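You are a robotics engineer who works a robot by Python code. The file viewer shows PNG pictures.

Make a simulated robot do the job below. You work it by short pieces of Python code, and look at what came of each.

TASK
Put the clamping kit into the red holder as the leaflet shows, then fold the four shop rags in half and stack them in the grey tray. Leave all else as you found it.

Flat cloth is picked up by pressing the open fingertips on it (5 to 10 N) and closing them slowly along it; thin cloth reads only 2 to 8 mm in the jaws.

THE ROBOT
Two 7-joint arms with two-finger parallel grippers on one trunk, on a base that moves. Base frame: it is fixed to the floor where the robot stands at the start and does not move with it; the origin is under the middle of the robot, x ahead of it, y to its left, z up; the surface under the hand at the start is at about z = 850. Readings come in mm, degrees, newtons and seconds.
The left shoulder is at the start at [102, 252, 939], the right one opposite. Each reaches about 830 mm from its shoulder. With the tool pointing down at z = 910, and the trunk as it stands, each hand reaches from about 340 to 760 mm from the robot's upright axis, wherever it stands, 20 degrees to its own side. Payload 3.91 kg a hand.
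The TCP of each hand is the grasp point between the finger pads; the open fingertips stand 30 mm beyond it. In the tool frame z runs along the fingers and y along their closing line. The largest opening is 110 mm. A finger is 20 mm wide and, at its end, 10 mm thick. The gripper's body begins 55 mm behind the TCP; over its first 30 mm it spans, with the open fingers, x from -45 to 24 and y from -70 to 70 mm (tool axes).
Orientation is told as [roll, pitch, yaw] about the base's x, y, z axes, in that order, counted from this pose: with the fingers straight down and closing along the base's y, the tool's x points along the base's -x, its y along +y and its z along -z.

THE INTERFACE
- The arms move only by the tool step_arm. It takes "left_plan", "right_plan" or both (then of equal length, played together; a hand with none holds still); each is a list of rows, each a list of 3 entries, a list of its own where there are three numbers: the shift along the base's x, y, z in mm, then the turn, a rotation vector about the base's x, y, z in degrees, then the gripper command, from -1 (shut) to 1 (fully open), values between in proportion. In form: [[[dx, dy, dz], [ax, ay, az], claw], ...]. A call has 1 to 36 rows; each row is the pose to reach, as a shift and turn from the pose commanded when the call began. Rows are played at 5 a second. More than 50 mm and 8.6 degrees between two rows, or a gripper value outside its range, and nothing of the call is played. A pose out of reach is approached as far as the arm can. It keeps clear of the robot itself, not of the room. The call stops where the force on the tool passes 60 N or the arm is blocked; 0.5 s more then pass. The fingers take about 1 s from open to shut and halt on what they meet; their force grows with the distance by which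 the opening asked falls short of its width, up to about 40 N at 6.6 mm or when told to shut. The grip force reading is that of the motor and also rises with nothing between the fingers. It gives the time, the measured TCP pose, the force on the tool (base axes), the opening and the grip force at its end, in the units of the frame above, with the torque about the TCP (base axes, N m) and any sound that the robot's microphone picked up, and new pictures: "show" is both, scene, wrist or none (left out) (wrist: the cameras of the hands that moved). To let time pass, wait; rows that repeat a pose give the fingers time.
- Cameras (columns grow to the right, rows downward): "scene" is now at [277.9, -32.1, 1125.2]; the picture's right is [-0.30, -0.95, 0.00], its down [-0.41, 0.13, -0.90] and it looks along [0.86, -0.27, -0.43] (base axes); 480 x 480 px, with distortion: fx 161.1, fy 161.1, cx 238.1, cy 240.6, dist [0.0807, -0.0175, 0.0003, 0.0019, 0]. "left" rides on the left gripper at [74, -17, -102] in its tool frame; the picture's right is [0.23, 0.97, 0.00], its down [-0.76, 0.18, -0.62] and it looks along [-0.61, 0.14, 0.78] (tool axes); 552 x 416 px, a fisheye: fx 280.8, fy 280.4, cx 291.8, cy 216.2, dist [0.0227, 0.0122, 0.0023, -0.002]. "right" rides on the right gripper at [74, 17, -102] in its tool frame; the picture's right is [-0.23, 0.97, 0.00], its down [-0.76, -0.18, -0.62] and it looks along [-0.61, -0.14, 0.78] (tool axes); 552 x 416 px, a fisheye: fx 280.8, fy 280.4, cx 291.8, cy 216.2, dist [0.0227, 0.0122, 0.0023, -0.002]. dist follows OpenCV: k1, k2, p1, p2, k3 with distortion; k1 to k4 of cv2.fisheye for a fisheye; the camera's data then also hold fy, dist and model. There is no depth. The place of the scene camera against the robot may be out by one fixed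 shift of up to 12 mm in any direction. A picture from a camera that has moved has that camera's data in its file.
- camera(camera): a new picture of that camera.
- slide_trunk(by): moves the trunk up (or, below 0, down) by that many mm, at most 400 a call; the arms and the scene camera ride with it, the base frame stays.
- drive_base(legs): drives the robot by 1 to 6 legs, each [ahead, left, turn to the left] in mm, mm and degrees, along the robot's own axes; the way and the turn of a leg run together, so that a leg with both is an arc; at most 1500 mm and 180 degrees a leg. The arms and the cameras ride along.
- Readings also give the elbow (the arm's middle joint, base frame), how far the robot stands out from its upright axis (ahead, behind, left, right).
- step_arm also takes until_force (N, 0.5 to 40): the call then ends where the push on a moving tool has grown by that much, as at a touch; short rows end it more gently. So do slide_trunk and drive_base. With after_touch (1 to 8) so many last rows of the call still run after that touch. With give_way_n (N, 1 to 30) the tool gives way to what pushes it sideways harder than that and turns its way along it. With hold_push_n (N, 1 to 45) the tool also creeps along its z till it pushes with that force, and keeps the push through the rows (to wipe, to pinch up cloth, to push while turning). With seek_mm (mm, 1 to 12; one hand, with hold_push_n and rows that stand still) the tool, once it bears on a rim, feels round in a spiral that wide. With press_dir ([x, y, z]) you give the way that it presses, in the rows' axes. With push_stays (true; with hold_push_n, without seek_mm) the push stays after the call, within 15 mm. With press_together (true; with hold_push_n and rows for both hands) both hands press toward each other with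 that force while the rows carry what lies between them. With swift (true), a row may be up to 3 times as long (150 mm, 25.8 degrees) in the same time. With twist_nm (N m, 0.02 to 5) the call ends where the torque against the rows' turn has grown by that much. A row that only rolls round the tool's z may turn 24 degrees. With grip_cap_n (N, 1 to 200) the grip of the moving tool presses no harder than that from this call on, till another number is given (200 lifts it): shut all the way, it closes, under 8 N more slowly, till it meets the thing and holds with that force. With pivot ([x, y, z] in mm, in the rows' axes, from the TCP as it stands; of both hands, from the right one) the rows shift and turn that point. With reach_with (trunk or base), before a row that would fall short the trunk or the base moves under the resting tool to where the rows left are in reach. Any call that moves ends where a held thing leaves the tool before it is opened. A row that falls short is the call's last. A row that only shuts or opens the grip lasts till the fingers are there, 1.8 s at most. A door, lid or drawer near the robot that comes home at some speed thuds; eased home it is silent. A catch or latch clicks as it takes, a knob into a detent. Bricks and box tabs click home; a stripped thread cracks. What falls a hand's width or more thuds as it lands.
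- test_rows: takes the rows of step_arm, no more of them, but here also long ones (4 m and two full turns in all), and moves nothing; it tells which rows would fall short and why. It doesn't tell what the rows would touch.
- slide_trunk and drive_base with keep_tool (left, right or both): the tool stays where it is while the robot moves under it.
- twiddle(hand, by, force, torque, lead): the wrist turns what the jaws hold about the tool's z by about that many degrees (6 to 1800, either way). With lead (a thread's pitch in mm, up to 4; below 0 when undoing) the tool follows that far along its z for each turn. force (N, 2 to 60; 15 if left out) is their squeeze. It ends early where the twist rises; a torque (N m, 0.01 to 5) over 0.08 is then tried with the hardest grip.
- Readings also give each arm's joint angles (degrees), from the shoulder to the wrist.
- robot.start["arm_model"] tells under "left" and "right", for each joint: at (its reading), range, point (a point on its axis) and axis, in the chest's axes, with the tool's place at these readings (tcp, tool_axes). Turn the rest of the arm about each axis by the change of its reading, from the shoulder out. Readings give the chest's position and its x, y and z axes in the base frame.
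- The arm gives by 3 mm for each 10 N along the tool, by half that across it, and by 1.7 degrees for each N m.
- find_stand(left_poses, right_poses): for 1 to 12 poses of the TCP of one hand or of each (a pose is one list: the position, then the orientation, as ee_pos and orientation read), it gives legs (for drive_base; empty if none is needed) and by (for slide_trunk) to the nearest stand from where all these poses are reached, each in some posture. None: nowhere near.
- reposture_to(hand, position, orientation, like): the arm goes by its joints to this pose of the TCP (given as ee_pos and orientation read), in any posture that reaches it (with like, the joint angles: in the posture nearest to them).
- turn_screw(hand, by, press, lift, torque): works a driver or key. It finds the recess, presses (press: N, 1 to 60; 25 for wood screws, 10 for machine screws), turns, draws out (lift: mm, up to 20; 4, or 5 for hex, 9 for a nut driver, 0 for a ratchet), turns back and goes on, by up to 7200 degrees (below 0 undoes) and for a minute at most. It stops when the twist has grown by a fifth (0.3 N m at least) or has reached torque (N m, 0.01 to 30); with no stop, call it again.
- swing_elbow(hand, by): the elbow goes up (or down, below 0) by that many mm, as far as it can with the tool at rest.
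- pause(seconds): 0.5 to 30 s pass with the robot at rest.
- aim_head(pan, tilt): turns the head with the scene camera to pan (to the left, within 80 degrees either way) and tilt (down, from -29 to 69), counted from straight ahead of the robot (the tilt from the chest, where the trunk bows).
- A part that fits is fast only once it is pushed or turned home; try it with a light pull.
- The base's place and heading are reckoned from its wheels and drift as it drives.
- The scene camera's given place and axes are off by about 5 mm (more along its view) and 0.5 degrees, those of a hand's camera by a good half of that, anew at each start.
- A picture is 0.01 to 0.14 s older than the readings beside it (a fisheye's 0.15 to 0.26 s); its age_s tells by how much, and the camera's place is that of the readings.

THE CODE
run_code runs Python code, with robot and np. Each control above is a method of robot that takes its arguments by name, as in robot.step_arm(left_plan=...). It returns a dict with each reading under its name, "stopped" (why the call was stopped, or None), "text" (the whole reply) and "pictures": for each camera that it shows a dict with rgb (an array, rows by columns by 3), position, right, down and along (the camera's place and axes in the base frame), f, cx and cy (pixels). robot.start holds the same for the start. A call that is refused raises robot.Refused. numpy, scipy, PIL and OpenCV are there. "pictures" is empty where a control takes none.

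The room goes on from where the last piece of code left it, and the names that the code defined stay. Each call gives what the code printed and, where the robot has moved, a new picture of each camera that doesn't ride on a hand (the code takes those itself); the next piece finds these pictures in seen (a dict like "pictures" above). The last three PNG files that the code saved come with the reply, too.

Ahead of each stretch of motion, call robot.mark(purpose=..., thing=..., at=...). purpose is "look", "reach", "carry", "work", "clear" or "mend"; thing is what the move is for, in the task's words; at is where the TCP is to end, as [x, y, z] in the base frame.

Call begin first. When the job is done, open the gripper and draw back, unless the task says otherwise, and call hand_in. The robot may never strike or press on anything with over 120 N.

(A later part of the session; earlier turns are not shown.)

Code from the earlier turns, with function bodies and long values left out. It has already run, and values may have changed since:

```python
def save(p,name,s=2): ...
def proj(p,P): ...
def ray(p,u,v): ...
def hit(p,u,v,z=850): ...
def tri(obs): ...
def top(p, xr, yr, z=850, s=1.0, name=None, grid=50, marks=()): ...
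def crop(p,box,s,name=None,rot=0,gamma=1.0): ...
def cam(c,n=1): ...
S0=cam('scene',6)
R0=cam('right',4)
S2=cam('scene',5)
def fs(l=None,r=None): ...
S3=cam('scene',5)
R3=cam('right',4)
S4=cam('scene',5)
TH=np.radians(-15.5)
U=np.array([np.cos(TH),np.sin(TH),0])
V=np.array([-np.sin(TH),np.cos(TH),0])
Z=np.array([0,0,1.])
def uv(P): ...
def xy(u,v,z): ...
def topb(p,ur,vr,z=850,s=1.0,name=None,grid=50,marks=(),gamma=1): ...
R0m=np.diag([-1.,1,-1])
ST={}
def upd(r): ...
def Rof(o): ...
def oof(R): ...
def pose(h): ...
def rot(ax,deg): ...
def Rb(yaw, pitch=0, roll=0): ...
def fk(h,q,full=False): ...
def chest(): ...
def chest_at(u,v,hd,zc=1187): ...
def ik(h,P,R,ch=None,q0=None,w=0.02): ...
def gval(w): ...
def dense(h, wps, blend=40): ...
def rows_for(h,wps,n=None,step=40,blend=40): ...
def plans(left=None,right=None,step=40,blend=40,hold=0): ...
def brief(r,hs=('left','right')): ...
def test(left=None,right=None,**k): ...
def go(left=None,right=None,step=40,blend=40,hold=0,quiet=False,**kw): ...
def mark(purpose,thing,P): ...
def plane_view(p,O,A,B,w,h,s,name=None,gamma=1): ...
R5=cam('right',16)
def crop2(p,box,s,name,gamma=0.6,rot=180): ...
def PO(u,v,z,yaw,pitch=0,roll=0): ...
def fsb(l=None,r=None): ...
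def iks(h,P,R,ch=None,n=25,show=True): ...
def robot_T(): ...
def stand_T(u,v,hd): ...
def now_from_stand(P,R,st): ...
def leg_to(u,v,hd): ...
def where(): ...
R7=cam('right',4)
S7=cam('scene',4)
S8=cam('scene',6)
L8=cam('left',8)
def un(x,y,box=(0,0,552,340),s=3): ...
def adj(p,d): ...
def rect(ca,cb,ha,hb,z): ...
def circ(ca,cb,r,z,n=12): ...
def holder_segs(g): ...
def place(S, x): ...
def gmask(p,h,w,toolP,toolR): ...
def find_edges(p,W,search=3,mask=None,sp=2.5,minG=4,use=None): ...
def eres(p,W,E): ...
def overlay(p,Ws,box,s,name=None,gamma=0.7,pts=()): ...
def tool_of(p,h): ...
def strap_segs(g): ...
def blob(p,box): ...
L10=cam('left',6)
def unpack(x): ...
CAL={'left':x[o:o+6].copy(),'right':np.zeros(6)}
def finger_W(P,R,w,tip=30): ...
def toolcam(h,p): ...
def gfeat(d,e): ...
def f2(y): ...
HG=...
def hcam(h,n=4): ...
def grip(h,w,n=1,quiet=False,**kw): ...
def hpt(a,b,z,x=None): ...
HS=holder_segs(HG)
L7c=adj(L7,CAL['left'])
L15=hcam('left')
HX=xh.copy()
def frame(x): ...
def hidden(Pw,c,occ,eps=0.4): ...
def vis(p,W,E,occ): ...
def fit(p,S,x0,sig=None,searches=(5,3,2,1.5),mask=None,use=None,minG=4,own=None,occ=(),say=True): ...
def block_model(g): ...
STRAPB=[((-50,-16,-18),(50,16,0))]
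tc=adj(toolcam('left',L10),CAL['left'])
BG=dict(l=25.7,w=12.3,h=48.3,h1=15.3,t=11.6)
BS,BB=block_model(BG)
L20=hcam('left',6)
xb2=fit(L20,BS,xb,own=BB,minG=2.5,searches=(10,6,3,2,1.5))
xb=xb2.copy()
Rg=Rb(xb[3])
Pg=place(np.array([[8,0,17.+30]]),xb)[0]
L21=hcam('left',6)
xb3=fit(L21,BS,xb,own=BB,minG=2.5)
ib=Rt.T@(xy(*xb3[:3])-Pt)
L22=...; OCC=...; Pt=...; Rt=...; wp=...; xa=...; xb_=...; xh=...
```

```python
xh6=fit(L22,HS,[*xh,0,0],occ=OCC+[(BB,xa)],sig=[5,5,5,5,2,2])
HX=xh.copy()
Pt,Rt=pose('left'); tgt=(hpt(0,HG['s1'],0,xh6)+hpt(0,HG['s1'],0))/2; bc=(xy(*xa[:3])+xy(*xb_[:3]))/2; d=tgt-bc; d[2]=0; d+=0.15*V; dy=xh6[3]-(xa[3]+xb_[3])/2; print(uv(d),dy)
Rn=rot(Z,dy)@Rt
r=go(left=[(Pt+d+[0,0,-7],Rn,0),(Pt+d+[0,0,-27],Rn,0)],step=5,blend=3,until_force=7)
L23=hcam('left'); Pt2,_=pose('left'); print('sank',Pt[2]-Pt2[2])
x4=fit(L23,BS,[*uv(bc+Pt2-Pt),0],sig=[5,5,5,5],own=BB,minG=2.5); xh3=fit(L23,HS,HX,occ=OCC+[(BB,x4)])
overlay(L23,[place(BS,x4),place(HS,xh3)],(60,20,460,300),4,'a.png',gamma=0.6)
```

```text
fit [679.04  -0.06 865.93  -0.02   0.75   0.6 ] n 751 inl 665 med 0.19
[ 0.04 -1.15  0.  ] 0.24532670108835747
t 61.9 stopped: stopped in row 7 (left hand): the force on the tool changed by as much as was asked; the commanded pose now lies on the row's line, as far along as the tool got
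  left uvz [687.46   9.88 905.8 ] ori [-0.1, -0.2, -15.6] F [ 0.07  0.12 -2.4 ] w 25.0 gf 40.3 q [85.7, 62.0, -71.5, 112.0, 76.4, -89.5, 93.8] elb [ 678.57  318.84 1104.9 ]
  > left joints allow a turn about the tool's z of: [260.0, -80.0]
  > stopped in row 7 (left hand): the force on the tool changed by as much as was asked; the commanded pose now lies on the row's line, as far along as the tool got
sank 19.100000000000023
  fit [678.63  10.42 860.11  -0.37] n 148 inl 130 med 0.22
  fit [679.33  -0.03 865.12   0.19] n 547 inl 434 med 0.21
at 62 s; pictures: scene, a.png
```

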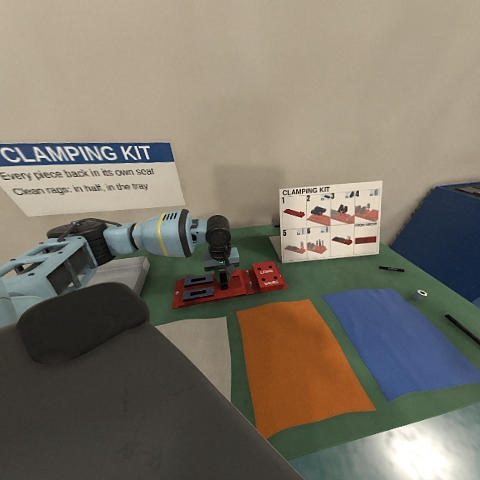

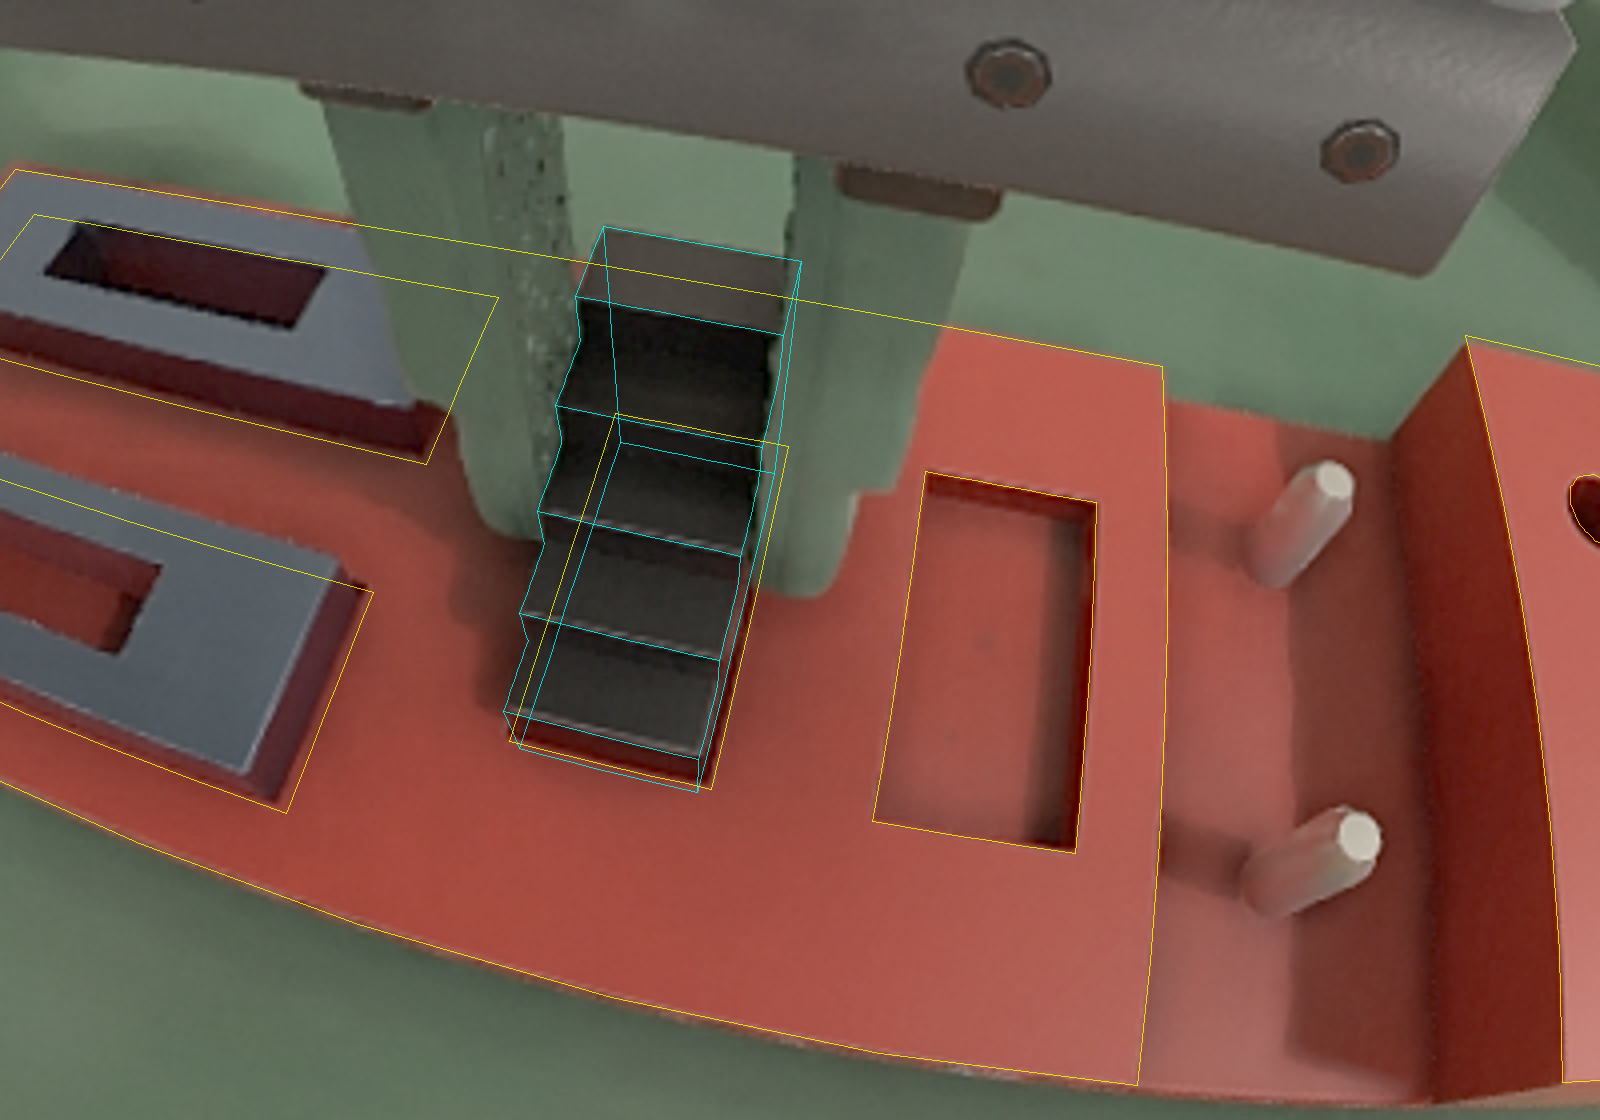

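```python
Pt,Rt=pose('left')
mark('clear','first step block',Pt+[0,0,55])
grip('left',36,quiet=True)
crop2(L15,(480,200,540,255),14,'a.png',0.8)
crop2(L23,(70,60,200,200),8,'b.png',0.8)
xh6b=fit(L23,HS,[*xh3,0,0],occ=OCC+[(BB,x4)],sig=[5,5,5,5,2,2])
def inholder(p,xh,px,z):
    o,M=frame(xh); c=M.T@(p['position']-o); d=M.T@ray(p,*px); return c+d*(z-c[2])/d[2]
for z in(15,17,19,21):
    print(z,[inholder(L23,xh6b,un(*q,(60,20,460,300),4),z) for q in[(1334,481),(1358,838)]],[inholder(L22,xh6,un(*q,(0,0,552,320),3),z) for q in[(1238,470),(1247,716)]])
```

```text
fit [679.11   0.16 866.61   0.15   0.85   0.46] n 670 inl 592 med 0.18
15 [array([ 27.93, -84.38,  15.  ]), array([-25.23, -84.14,  15.  ])] [array([ 27.4 , -84.01,  15.  ]), array([-25.59, -84.04,  15.  ])]
17 [array([ 26.42, -83.15,  17.  ]), array([-25.89, -82.91,  17.  ])] [array([ 26.09, -82.93,  17.  ]), array([-26.17, -82.95,  17.  ])]
19 [array([ 24.91, -81.92,  19.  ]), array([-26.56, -81.68,  19.  ])] [array([ 24.78, -81.85,  19.  ]), array([-26.75, -81.87,  19.  ])]
21 [array([ 23.39, -80.68,  21.  ]), array([-27.22, -80.45,  21.  ])] [array([ 23.47, -80.76,  21.  ]), array([-27.33, -80.79,  21.  ])]
at 63 s; pictures: scene, a.png, b.png
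```

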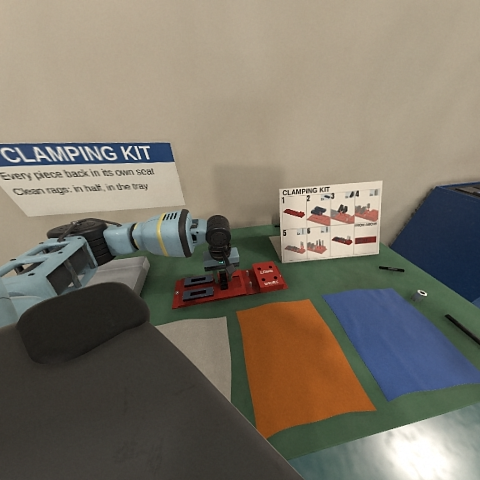

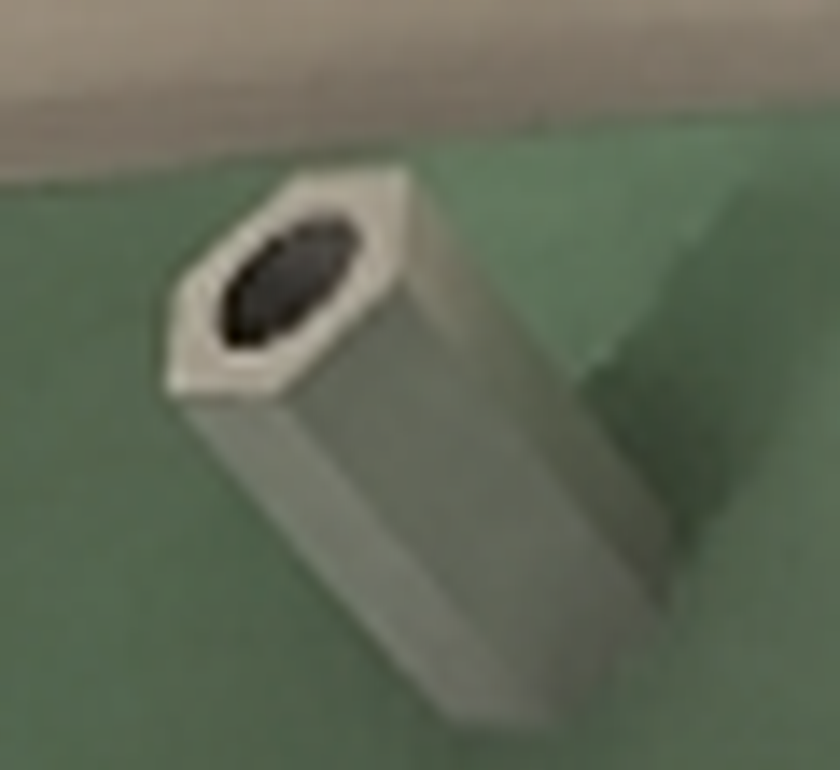

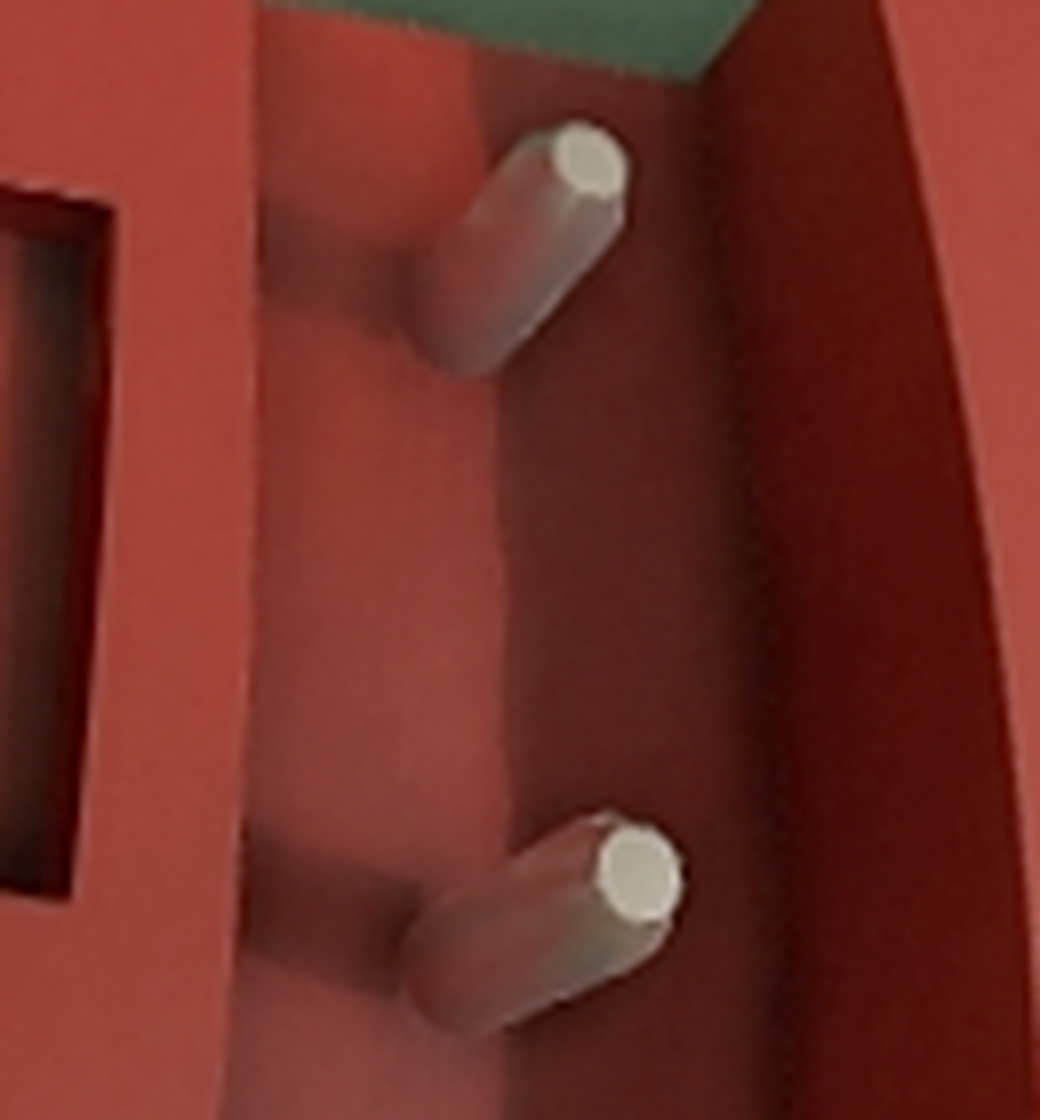

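```python
bn=(480,200,540,255)
Bq=np.array([uv(hit(L15,*un(*q,bn,14),853.3)) for q in[(450,722),(555,725),(668,625)]]);print(Bq)
for z in(888,893,898):
    Tq=np.array([uv(hit(L15,*un(*q,bn,14),z)) for q in[(165,393),(283,395),(405,280),(410,165),(300,173),(172,290)]]);print(z,Tq[:3].ravel(),Tq.mean(0),np.linalg.norm(Tq-Tq.mean(0),axis=1),np.degrees(np.arctan2(*(Tq-Tq.mean(0))[:,1::-1].T))%60)
def nut_model(af=19.,h=40.,br=5.5):
    R=af/np.sqrt(3); c=[(R*np.cos(t),R*np.sin(t)) for t in np.arange(6)*np.pi/3]; S=[]
    for i in range(6):
        a,b=c[i],c[(i+1)%6]; S+=[((*a,h),(*b,h)),((*a,0),(*a,h)),((*a,0),(*b,0))]
    S+=circ(0,0,br,h)
    k=af/2
    return np.array(S,float),[((-R/2,-k,0),(R/2,k,h)),((-R*.75,-k/2,0),(R*.75,k/2,h)),((-R*.88,-k/4,0),(R*.88,k/4,h)),((-R*.62,-k*.75,0),(R*.62,k*.75,h))]
```

```text
[[ 994.14  415.64  853.3 ]
 [ 993.72  405.11  853.3 ]
 [1002.19  398.39  853.3 ]]
888 [ 995.41  417.52  888.    994.53  405.54  888.   1003.8   399.6   888.  ] [1004.58  411.15  888.  ] [11.16 11.51 11.58 11.42 11.27 11.61] [25.19 29.18 26.14 29.18 26.51 29.51]
893 [990.82 410.49 893.   989.97 398.9  893.   998.93 393.16 893.  ] [999.68 404.33 893.  ] [10.79 11.12 11.19 11.04 10.9  11.22] [25.19 29.18 26.14 29.18 26.51 29.51]
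898 [986.23 403.45 898.   985.41 392.27 898.   994.06 386.73 898.  ] [994.79 397.51 898.  ] [10.42 10.74 10.8  10.66 10.52 10.83] [25.19 29.18 26.14 29.18 26.51 29.51]
at 63 s; pictures: none, as the robot has not moved
```

```python
NS,NB=nut_model(19.3,36,5.6)
xn=fit(L15,NS,[1003,409,853.3,27.5],sig=[5,5,1,5],own=NB,searches=(3,2,1.5))
Pt,Rt=pose('left'); Rg=Rb(xn[3],25); Pg=xy(xn[0],xn[1],xn[2]+26)-Rg@[0,0,18]; Pp=Pg-Rg@[0,0,50]
print(ik('left',Pg,Rg),ik('left',Pp,Rg))
wp=[(Pt+[0,0,75],Rt,36),(xy(830,230,1000),Rb(14,12),46),(Pp+[0,0,15],Rg,46),(Pp,Rg,46)]
test(left=wp)
mark('reach','first coupling nut',Pg)
go(left=wp,step=42,blend=35,hold=3)
L24=hcam('left',6); xn2=fit(L24,NS,xn,own=NB,searches=(10,6,3,2,1.5))
overlay(L24,[place(NS,xn2)],(200,80,380,240),7,'a.png',gamma=0.8)
```

```text
fit [1003.78  410.13  852.94   26.55] n 81 inl 79 med 0.13
(array([ 79.18,  84.75, -74.76,  58.08,  76.46, -56.66,  53.31]), np.float64(0.012636292541764736), np.float64(0.0046382914295410175), array([ 727.54,  247.33, 1152.11])) (array([ 83.55,  90.62, -73.9 ,  68.99,  73.55, -63.31,  57.59]), np.float64(0.008161954094900488), np.float64(0.003430125513824798), array([ 718.08,  273.83, 1173.13]))
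every row is in reach
t 66.4 stopped: None
  left uvz [978.13 397.55 941.  ] ori [0.2, -25.0, 10.7] F [-0.89 -0.14 -0.2 ] w 45.8 gf 0.0 q [75.3, 90.7, -65.7, 69.0, 73.7, -63.3, 57.2] elb [ 618.66  455.91 1174.1 ]
  > left joints allow a turn about the tool's z of: [230.0, -110.0]
  fit [1004.54  408.02  853.22   27.55] n 117 inl 104 med 0.19
at 66 s; pictures: scene, a.png
```

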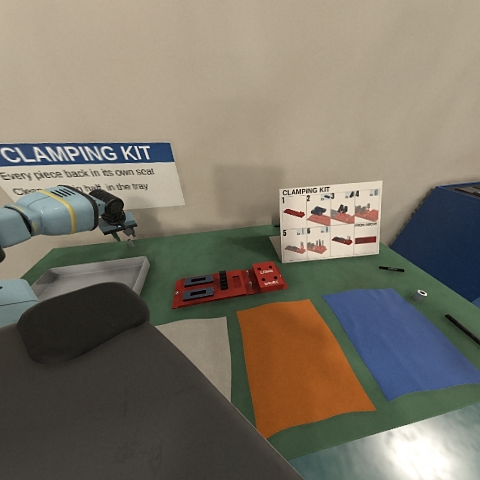

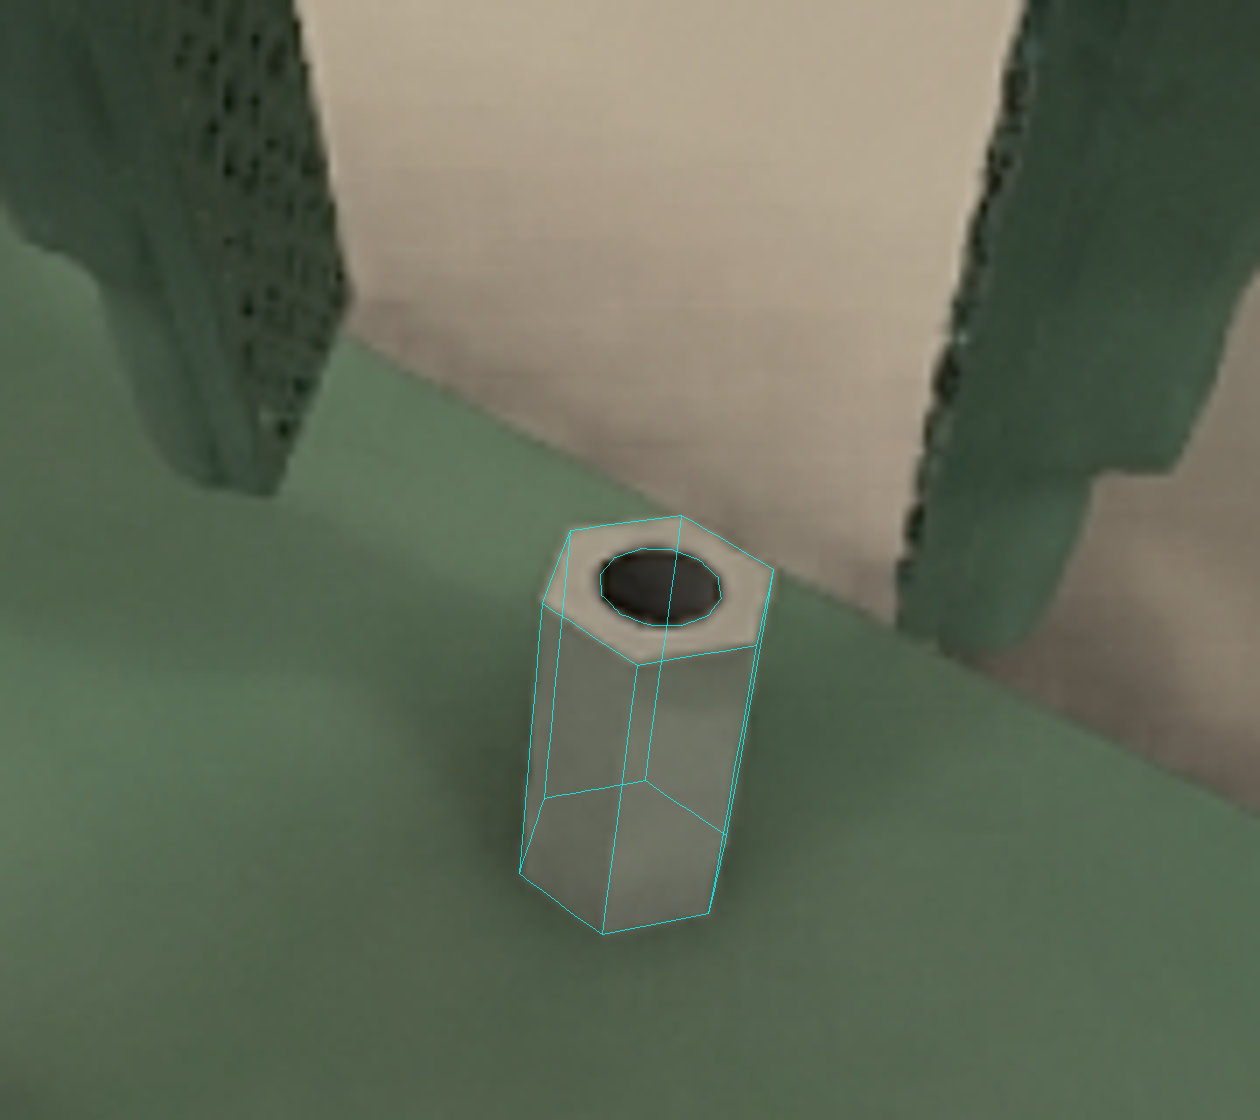

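```python
xn=xn2.copy(); Rg=Rb(xn[3],25); Pg=xy(xn[0],xn[1],xn[2]+25)-Rg@[0,0,18]
go(left=[(Pg-Rg@[0,0,30],Rg,42),(Pg,Rg,42)],step=20,blend=12,hold=2)
L25=hcam('left',6); xn3=fit(L25,NS,xn,own=NB)
Pt,Rt=pose('left'); c_=Rt.T@(xy(xn3[0],xn3[1],xn3[2]+25)-Pt); print('nut in tool',c_)
if abs(c_[0])<4 and abs(c_[1])<2.5:
    r=grip('left',0,n=2)
    L26=hcam('left',6); xn4=fit(L26,NS,[*xn3,0,0],own=NB,sig=[3,3,3,3,2,2])
    overlay(L26,[place(NS,xn4)],(200,100,380,260),7,'a.png',gamma=0.8)
# stands for the second step block (right hand)
for yaw,pit in [(0,30),(30,30),(45,30),(60,20),(45,0)]:
    print(yaw,pit,end=' '); fsb(r=[(975,-690,900,yaw,pit),(975,-690,960,yaw,pit)])
```

```text
t 67.9 stopped: None
  left uvz [997.87 403.86 894.4 ] ori [0.1, -25.0, 12.3] F [-0.7  -0.09  0.  ] w 41.9 gf 0.1 q [72.7, 83.8, -66.5, 57.7, 74.3, -58.3, 54.6] elb [ 635.95  430.61 1146.9 ]
  > left joints allow a turn about the tool's z of: [220.0, -110.0]
  fit [1005.58  408.28  853.51   27.04] n 129 inl 112 med 0.17
nut in tool [-1.34  0.28 18.15]
t 68.9 stopped: None
  left uvz [997.8  403.73 894.6 ] ori [0.1, -25.0, 12.3] F [-0.65 -0.28  0.8 ] w 18.2 gf 40.5 q [72.7, 83.9, -66.5, 57.7, 74.3, -58.2, 54.7] elb [ 635.95  430.61 1146.9 ]
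  > left joints allow a turn about the tool's z of: [220.0, -110.0]
  fit [1005.4   408.5   853.99   27.58   -0.15    0.27] n 56 inl 54 med 0.11
0 30 legs: [[375.0, -375.0, 0.0], [0.0, 0.0, 90.0]] by: 0.0 -> u,v [ 134.64 -430.63] hd 44.1
30 30 legs: [[1125.0, -375.0, 0.0], [0.0, 0.0, 60.0]] by: 0.0 -> u,v [ 656.58 -969.23] hd 14.1
45 30 legs: [[1050.0, -450.0, 0.0], [0.0, 0.0, 60.0]] by: 0.0 -> u,v [ 550.53 -967.56] hd 14.1
60 20 legs: [[1125.0, -375.0, 0.0], [0.0, 0.0, 60.0]] by: 0.0 -> u,v [ 656.58 -969.23] hd 14.1
45 0 legs: [[1050.0, -375.0, 0.0], [0.0, 0.0, 90.0]] by: 0.0 -> u,v [ 604.39 -915.37] hd 44.1
at 69 s; pictures: scene, a.png
```

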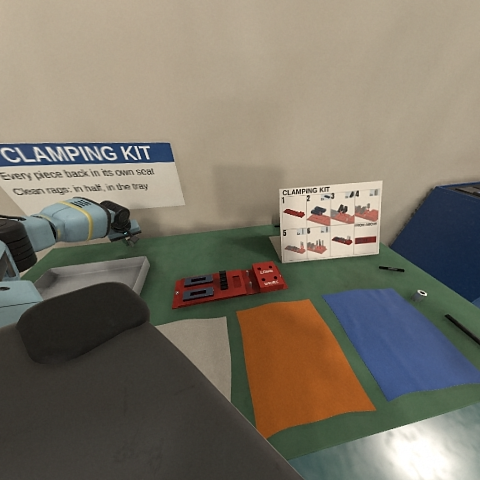

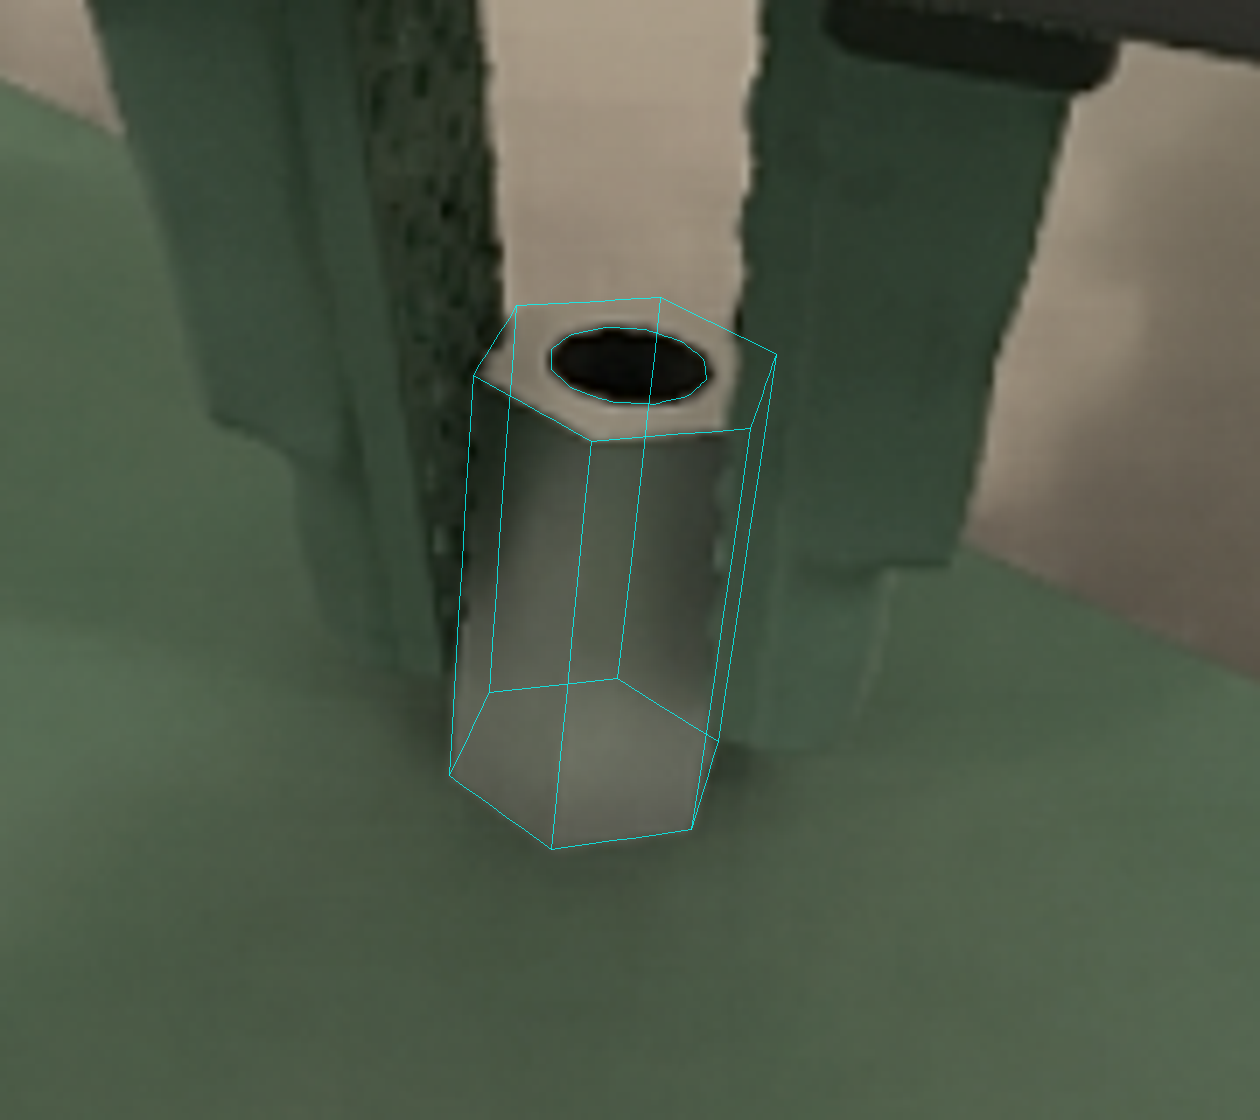

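```python
Pt,Rt=pose('left'); o_,M_=frame(xn4); NUT_L=(Rt.T@(o_-Pt),Rt.T@M_)
crop(S7,(120,90,320,310),6,'a.png',gamma=0.6); crop(S4,(310,100,480,250),7,'b.png',gamma=0.6)
crop2(R7,(240,0,480,260),5,'c.png',0.6)
print(uv(S7['position']),uv(R7['position']))
```

```text
[ 222.72  -49.48 1342.4 ] [  78.18 -394.56 1210.5 ]
at 69 s; pictures: a.png, b.png, c.png
```

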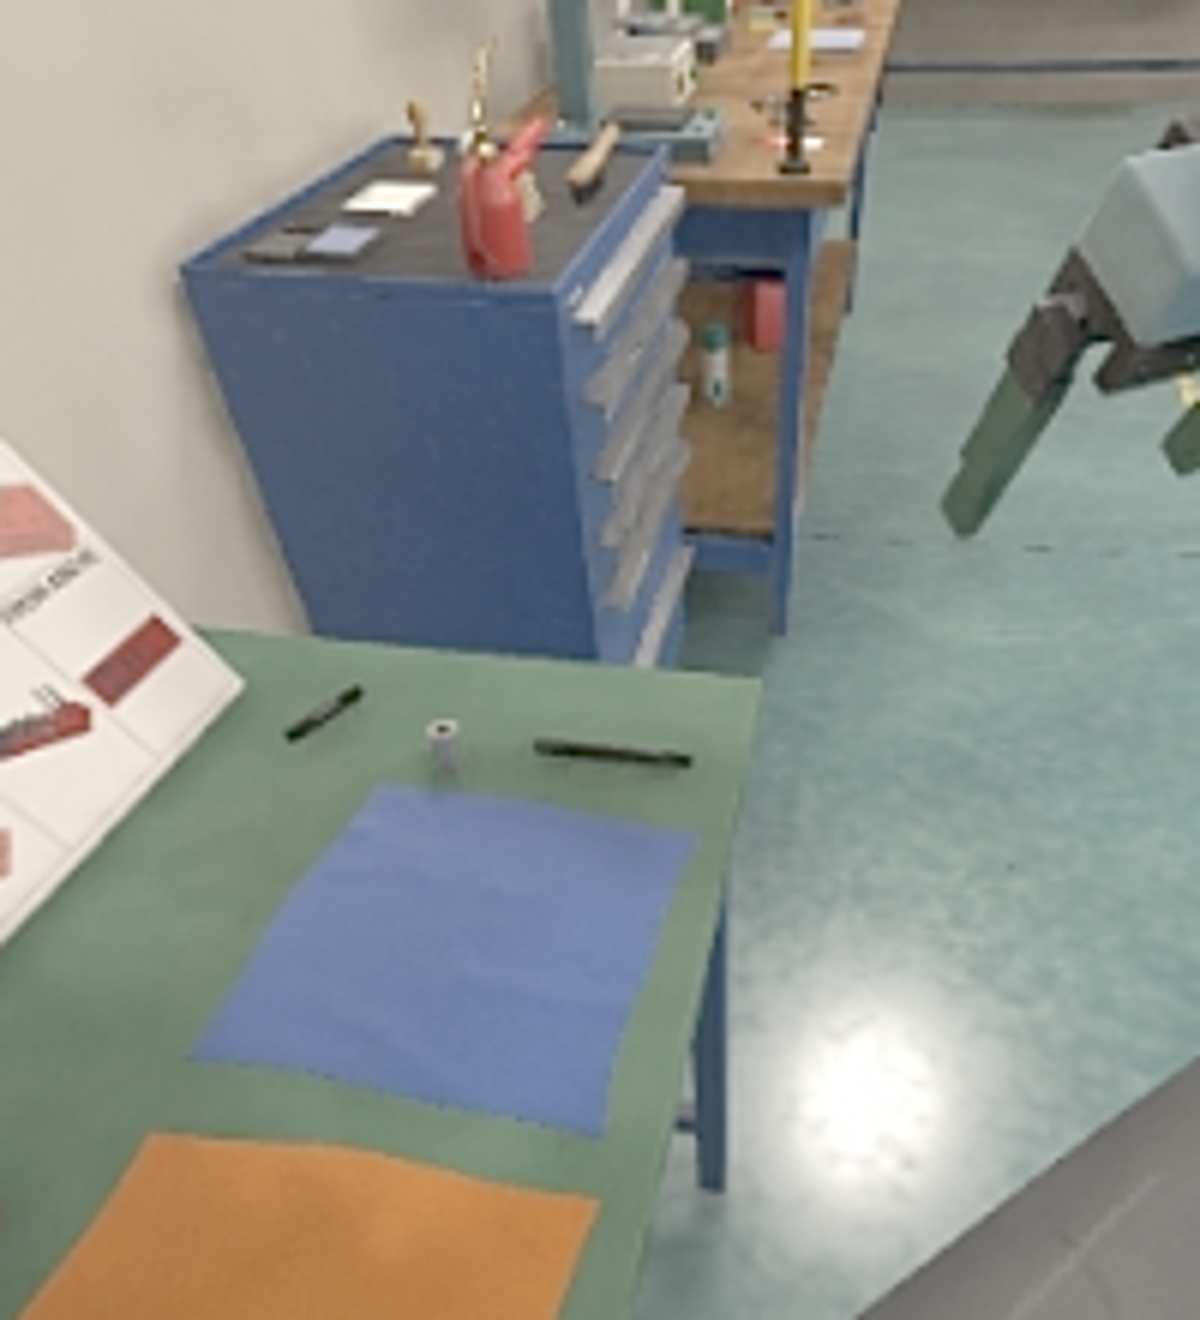

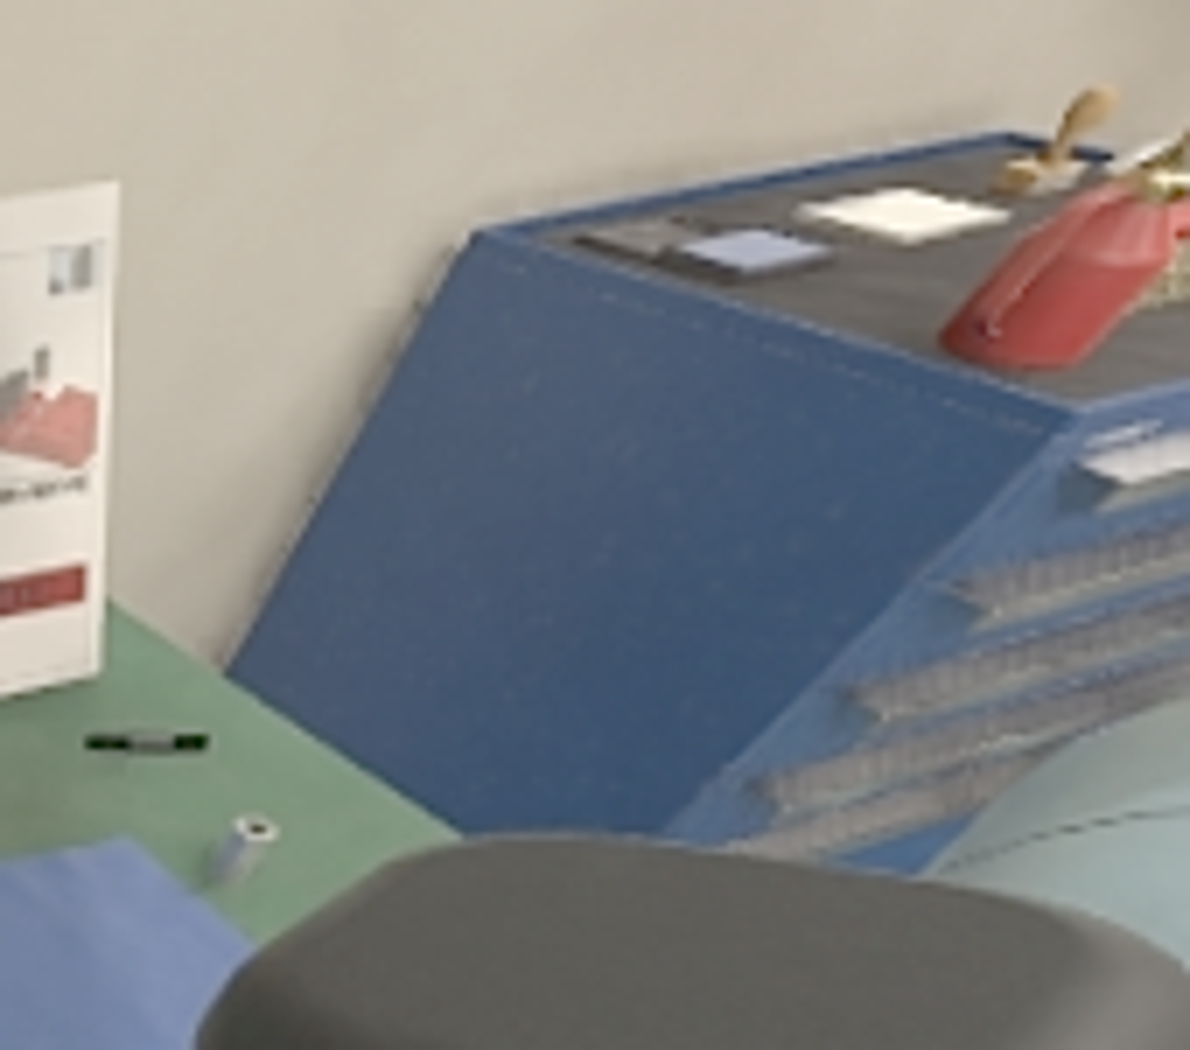

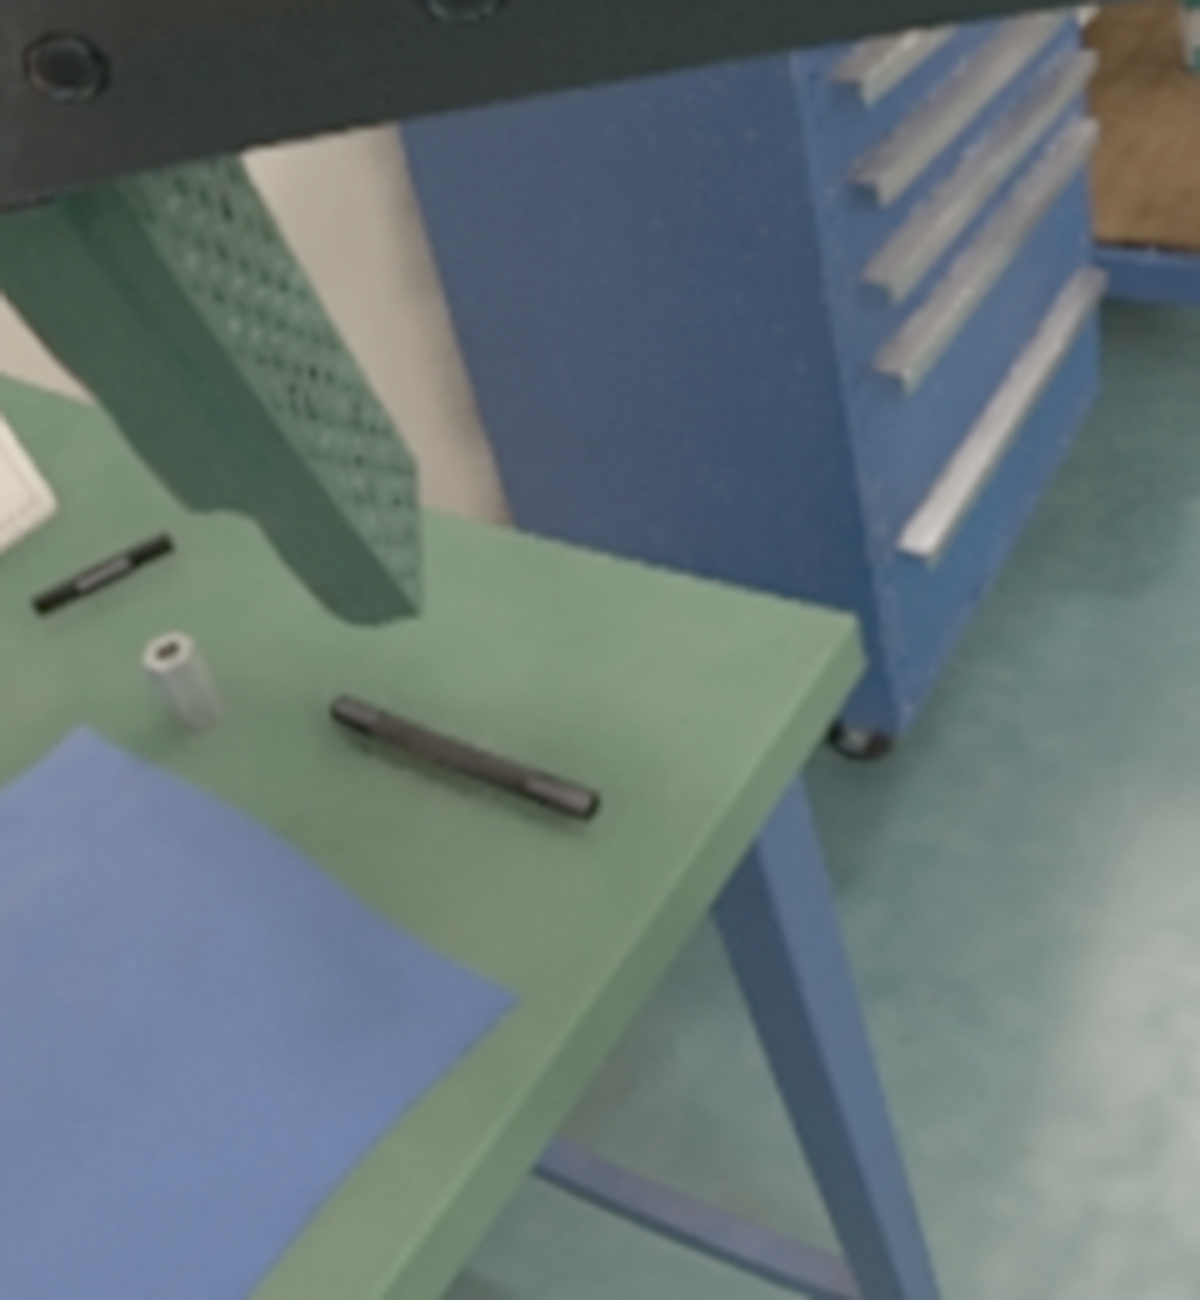

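```python
def uc(x,y,box,s): return box[0]+x/s-0.5,box[1]+y/s-0.5
s7=(120,90,320,310);s4=(310,100,480,250);r7=(240,0,480,260)
X,e=tri([(S7,*uc(182,268,s7,6)),(S4,*uc(472,232,s4,7)),(R3,50/2,506/2),(R5,*un(1580,200,(0,0,552,300),3))]);print('cab top back',uv(X),e)
X,e=tri([(S7,*uc(555,292,s7,6)),(S4,*uc(1075,410,s4,7))]);print('cab top front',uv(X),e, uv(hit(S7,*uc(555,292,s7,6),X[2])))
X,e=tri([(R7,*un(900,735,r7,5)),(R3,210/2,145/2)]);print('cab bottom front',uv(X),e)
print('caster',uv(hit(R7,*un(862,760,r7,5),0)))
print('leg foot',uv(hit(S7,*uc(700,1190,s7,6),0)),uv(hit(S7,*uc(726,1192,s7,6),0)))
print('bench corner',uv(hit(R7,*un(853,617,r7,5),853)),uv(hit(S7,*uc(762,682,s7,6),853)))
X,e=tri([(R5,*un(1408,797,(0,0,552,300),3)),(R3,299/2,289/2),(R0,198/2,402/2)]);print('leaflet br',uv(X),e,uv(hit(R5,*un(1408,797,(0,0,552,300),3),855)),uv(hit(R7,*un(58,508,r7,5),855)))
X,e=tri([(R5,*un(1250,135,(0,0,552,300),3)),(R3,235/2,529/2),(R0,138/2,742/2)][1:]+[(R7,1052/2,510/2)]);print('leaflet tr',uv(X),e)
L8c=adj(L8,CAL['left'])
for nm,(x_,y_) in dict(blockfront=(757,250),blockL=(727,238),blockR=(770,246),corner=(700,223),stud_a=(613,377),stud_b=(660,336),basecorner=(720,447),lfcorner=(1050,503),gusset=(768,385),basefar=(825,253)).items():
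    print(nm,uv(hit(L8c,*un(x_,y_),853)))
bq=(270,190,370,280)
print([uv(hit(L8c,*un(*q,bq,10),853)) for q in[(600,188),(690,238),(745,225),(520,143)]])
```

```text
cab top back [ 1024.89 -1219.93   980.21] [array([-2.3,  0.1]), array([-1.2,  3.4]), array([-1.6,  0.3]), array([-2. ,  4.1])]
cab top front [ 448.77 -792.72 1119.84] [array([ 0.4, -0.9]), array([-2. ,  0.8])] [ 447.64 -782.28 1119.84]
cab bottom front [  620.3  -1306.96    56.43] [array([ 0.4, -0.7]), array([-0.8, -0. ])]
caster [  672.82 -1308.44     0.  ]
leg foot [ 341.44 -685.04    0.  ] [ 303.27 -688.07    0.  ]
bench corner [ 286.96 -728.43  853.  ] [ 290.33 -745.7   853.  ]
leaflet br [ 722.76 -657.53  846.29] [array([-1.4, -2.2]), array([0. , 0.7]), array([0.2, 0.9])] [ 721.85 -651.56  855.  ] [ 695.17 -652.46  855.  ]
leaflet tr [ 876.1  -670.63 1102.15] [array([-0.9,  1.1]), array([-1.2, -1.1]), array([ 1. , -1.1])]
blockfront [ 974.65 -674.47  853.  ]
blockL [1011.91 -704.84  853.  ]
blockR [ 964.08 -695.88  853.  ]
corner [1052.06 -752.56  853.  ]
stud_a [1019.61 -333.82  853.  ]
stud_b [1008.29 -414.2   853.  ]
basecorner [ 933.23 -264.98  853.  ]
lfcorner [ 740.3  -256.51  853.  ]
gusset [ 918.17 -357.6   853.  ]
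basefar [ 905.89 -698.03  853.  ]
[array([1014.1 , -710.63,  853.  ]), array([ 977.72, -667.47,  853.  ]), array([ 963.78, -689.94,  853.  ]), array([1050.08, -754.08,  853.  ])]
at 69 s; pictures: none, as the robot has not moved
```

```python
print('post',uv(hit(R7,140/2,297/2,0)),uv(hit(S7,340,210,0)),'tape',uv(hit(R7,0,288/2,0)),uv(hit(S7,478,215,0)),'far bench leg',uv(hit(S7,*uc(780,635,s7,6),0)))
def rob(x_,y_,z_,yaw,pitch=0,roll=0):
    o0,A0=robot_T(); return o0+A0@np.array([x_,y_,z_]),A0@rot(Z,yaw)@rot([0,1,0],-pitch)@rot([1,0,0],roll)@R0m
Pt,Rt=pose('left'); Pc,Rc=rob(430,260,1050,-80,25)
print(uv(Pc),ik('left',Pc,Rc))
wp=[(Pt+[0,0,50]-15*U,Rt,0),(xy(850,280,1020),Rb(-40,25),0),(Pc,Rc,0)]
test(left=wp)
chC=chest_at(250,-1050,90)
for yaw in(-35,145):
    print(yaw,ik('right',xy(992,-692,900),Rb(yaw),chC)); iks('right',xy(992,-692,900),Rb(yaw),chC,12)
chB=chest_at(200,-150,0)
for yaw in(0,180):
    print(yaw); iks('right',xy(688,-38,905),Rb(yaw),chB,12)
```

```text
post [ -772.02 -1954.29     0.  ] [ -809.83 -1978.98     0.  ] tape [-1372.54 -1960.72     0.  ] [-2307.3 -2088.7     0. ] far bench leg [  388.75 -2160.34     0.  ]
[ 628.93  -28.23 1050.  ] (array([ 90.42,  65.  , -55.35, 118.66, 100.75, -85.02, -27.97]), np.float64(0.004509926193099502), np.float64(0.004168524529816363), array([ 744.05,  138.34, 1132.79]))
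every row is in reach
-35 (array([ 38.28,  74.62,  -7.39,  58.69,  72.67, -89.94,  96.85]), np.float64(0.019947020962281046), np.float64(0.00802295605830488), array([  538.23, -1134.43,  1099.21]))
    [103.52  84.59 -98.48  58.66 -81.57  74.92 -81.99] [ 830.48 -943.77 1165.71]
    [-27.17 103.41  12.5   58.68 119.54 -63.99  94.02] [ 824.18 -920.78 1211.43]
    [ 116.27   84.25 -113.59   58.68  100.84  -73.54   97.78] [ 830.33 -941.9  1171.6 ]
    [102.16  28.72  96.92  58.7  -83.43 -83.71  36.68] [ 688.06 -730.72 1127.07]
    [  99.8    28.54   94.13   58.67  100.35   85.94 -142.98] [ 687.28 -732.27 1117.19]
    [ 38.36  74.72  -7.64  58.67  72.84 -89.85  96.87] [ 821.93 -949.35 1099.65]
145 (array([ 39.69,  76.83, -12.94,  58.79,  76.73, -87.62, -82.46]), np.float64(0.03884971862418834), np.float64(0.015408288587509339), array([  540.41, -1136.5 ,  1109.57]))
    [-26.75 103.7   11.52  58.76 120.17 -63.68 -86.13] [ 823.87 -920.1  1212.7 ]
    [115.63  31.8  112.8   58.74  74.16  70.78  37.72] [ 700.9  -734.82 1183.44]
    [ 55.19  82.42 -39.81  58.74 -92.01  81.01  98.4 ] [ 829.32 -949.75 1139.09]
    [100.31  28.54  94.74  58.74  99.53  85.46  36.9 ] [ 687.27 -731.78 1119.32]
    [ 37.96  74.16  -6.21  58.75  71.81 -90.44 -83.28] [ 821.23 -949.17 1097.01]
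    [ 91.4   28.6   84.32  58.75 113.85  93.55  39.32] [ 687.54 -742.59 1083.15]
0
    [  98.47   -9.19  -85.32   62.54 -105.26   89.72 -108.79] [ 561.67 -319.35 1104.43]
    [  98.05   -9.23  -84.68   62.54 -105.95   90.15 -108.91] [ 561.16 -319.18 1102.49]
    [ 106.18   -9.37  -97.34   62.54  -92.46   81.61 -107.52] [ 567.99 -318.49 1141.15]
    [ 117.86  -12.81 -116.06   62.56  108.41  -68.81   70.64] [ 565.04 -301.97 1197.21]
    [  78.55  -16.7   -52.73   62.55   36.54 -108.33   58.44] [ 516.19 -283.54 1021.3 ]
    [ 126.21  -18.11 -130.63   62.57  127.1   -59.6    65.28] [ 551.59 -276.95 1234.81]
180
    [ 103.6    -9.08  -93.32   62.61   83.24  -84.36 -107.72] [ 566.63 -319.92 1128.71]
    [  96.27   -9.4   -81.9    62.6  -108.94   91.97   70.54] [ 558.81 -318.4  1094.2 ]
    [106.67  -9.4  -98.09  62.6  -91.66  81.09  72.52] [ 568.23 -318.39 1143.48]
    [  91.43  -10.39  -74.28   62.61   62.67  -96.81 -111.53] [ 550.62 -313.6  1072.28]
    [ 124.97  -17.11 -128.31   62.6   -56.07   60.96   66.4 ] [ 554.38 -281.64 1229.53]
at 69 s; pictures: scene
```

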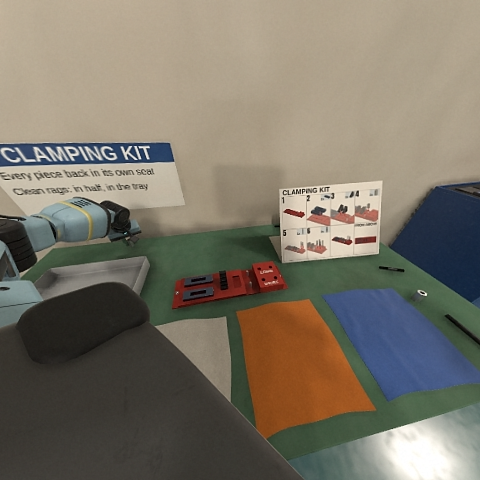

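```python
mark('carry','first coupling nut',Pc)
go(left=wp,step=42,blend=45)
def legs_via(stands):
    x_,y_,h=ST['robot x, y, heading']; o0=np.array([x_,y_,0.]); out=[]
    for u_,v_,hd in stands:
        o=xy(u_,v_,0); th=(np.degrees(TH)+hd-h+180)%360-180; d=rot(Z,h).T@(o-o0); t=np.radians(th); k=1 if abs(t)<1e-4 else 2*np.sin(t/2)/t
        ab=rot(Z,-th/2)@d/k; out.append([float(ab[0]),float(ab[1]),float(th)]); o0=o; h+=th
    return out
def arc_pts(stands,n=6):
    x_,y_,h=ST['robot x, y, heading']; o=np.array([x_,y_,0.])
    for a,b,th in legs_via(stands):
        for i in range(n):
            for k in range(10): o=o+rot(Z,h+th/n/20)@np.array([a,b,0])/n/10; h+=th/n/10
            print(uv(o)[:2].round(),round(h-np.degrees(TH)),end='; ')
        print()
arc_pts([(-110,-450,10),(-40,-1020,75),(250,-1050,90)])
mark('reach','second step block',xy(992,-692,900))
r=upd(robot.drive_base(legs=legs_via([(-110,-450,10)]))); brief(r); where()
L27=hcam('left'); crop(L27,(0,0,552,416),2,'a.png',rot=180,gamma=0.7)
```

```text
t 74.4 stopped: None
  left uvz [ 629.03  -27.5  1050.3 ] ori [-0.2, -24.8, -141.2] F [ 1.66  0.36 -0.8 ] w 18.2 gf 40.3 q [91.5, 65.2, -56.1, 118.7, 101.2, -85.1, -27.8] elb [ 680.9   332.14 1134.1 ]
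  > left joints allow a turn about the tool's z of: [140.0, -200.0]
[65. 29.] -37; [ -0. -52.] -27; [ -52. -144.] -18; [ -88. -242.] -9; [-107. -345.] 1; [-110. -450.] 10; 
[-145. -545.] 21; [-161. -644.] 32; [-158. -745.] 42; [-136. -844.] 53; [ -97. -936.] 64; [  -40. -1020.] 75; 
[    8. -1030.] 78; [   56. -1038.] 80; [  104. -1045.] 83; [  153. -1048.] 85; [  201. -1050.] 88; [  250. -1050.] 90; 
t 80.0 stopped: None
  left uvz [ 273.77 -112.32 1050.2 ] ori [-0.1, -24.8, -87.3] F [ 0.62  1.52 -0.6 ] w 18.2 gf 40.0 q [91.4, 65.2, -56.1, 118.7, 101.1, -85.0, -27.7] elb [  13.34  142.76 1134.  ]
  right uvz [ 354.28 -794.41 1150.2 ] ori [0.0, -25.4, -17.5] F [-0.28  0.65 -1.6 ] w 110.0 gf 0.1 q [24.9, 104.3, 16.9, 122.7, 94.3, -80.0, 46.3] elb [  35.41 -981.22 1268.9 ]
  > cut short: leg 1
robot u,v [-121.33 -424.67] hd 8.0 chest z 1184.7 out [490.0, 280.0, 620.0, 650.0]
at 80 s; pictures: scene, a.png
```

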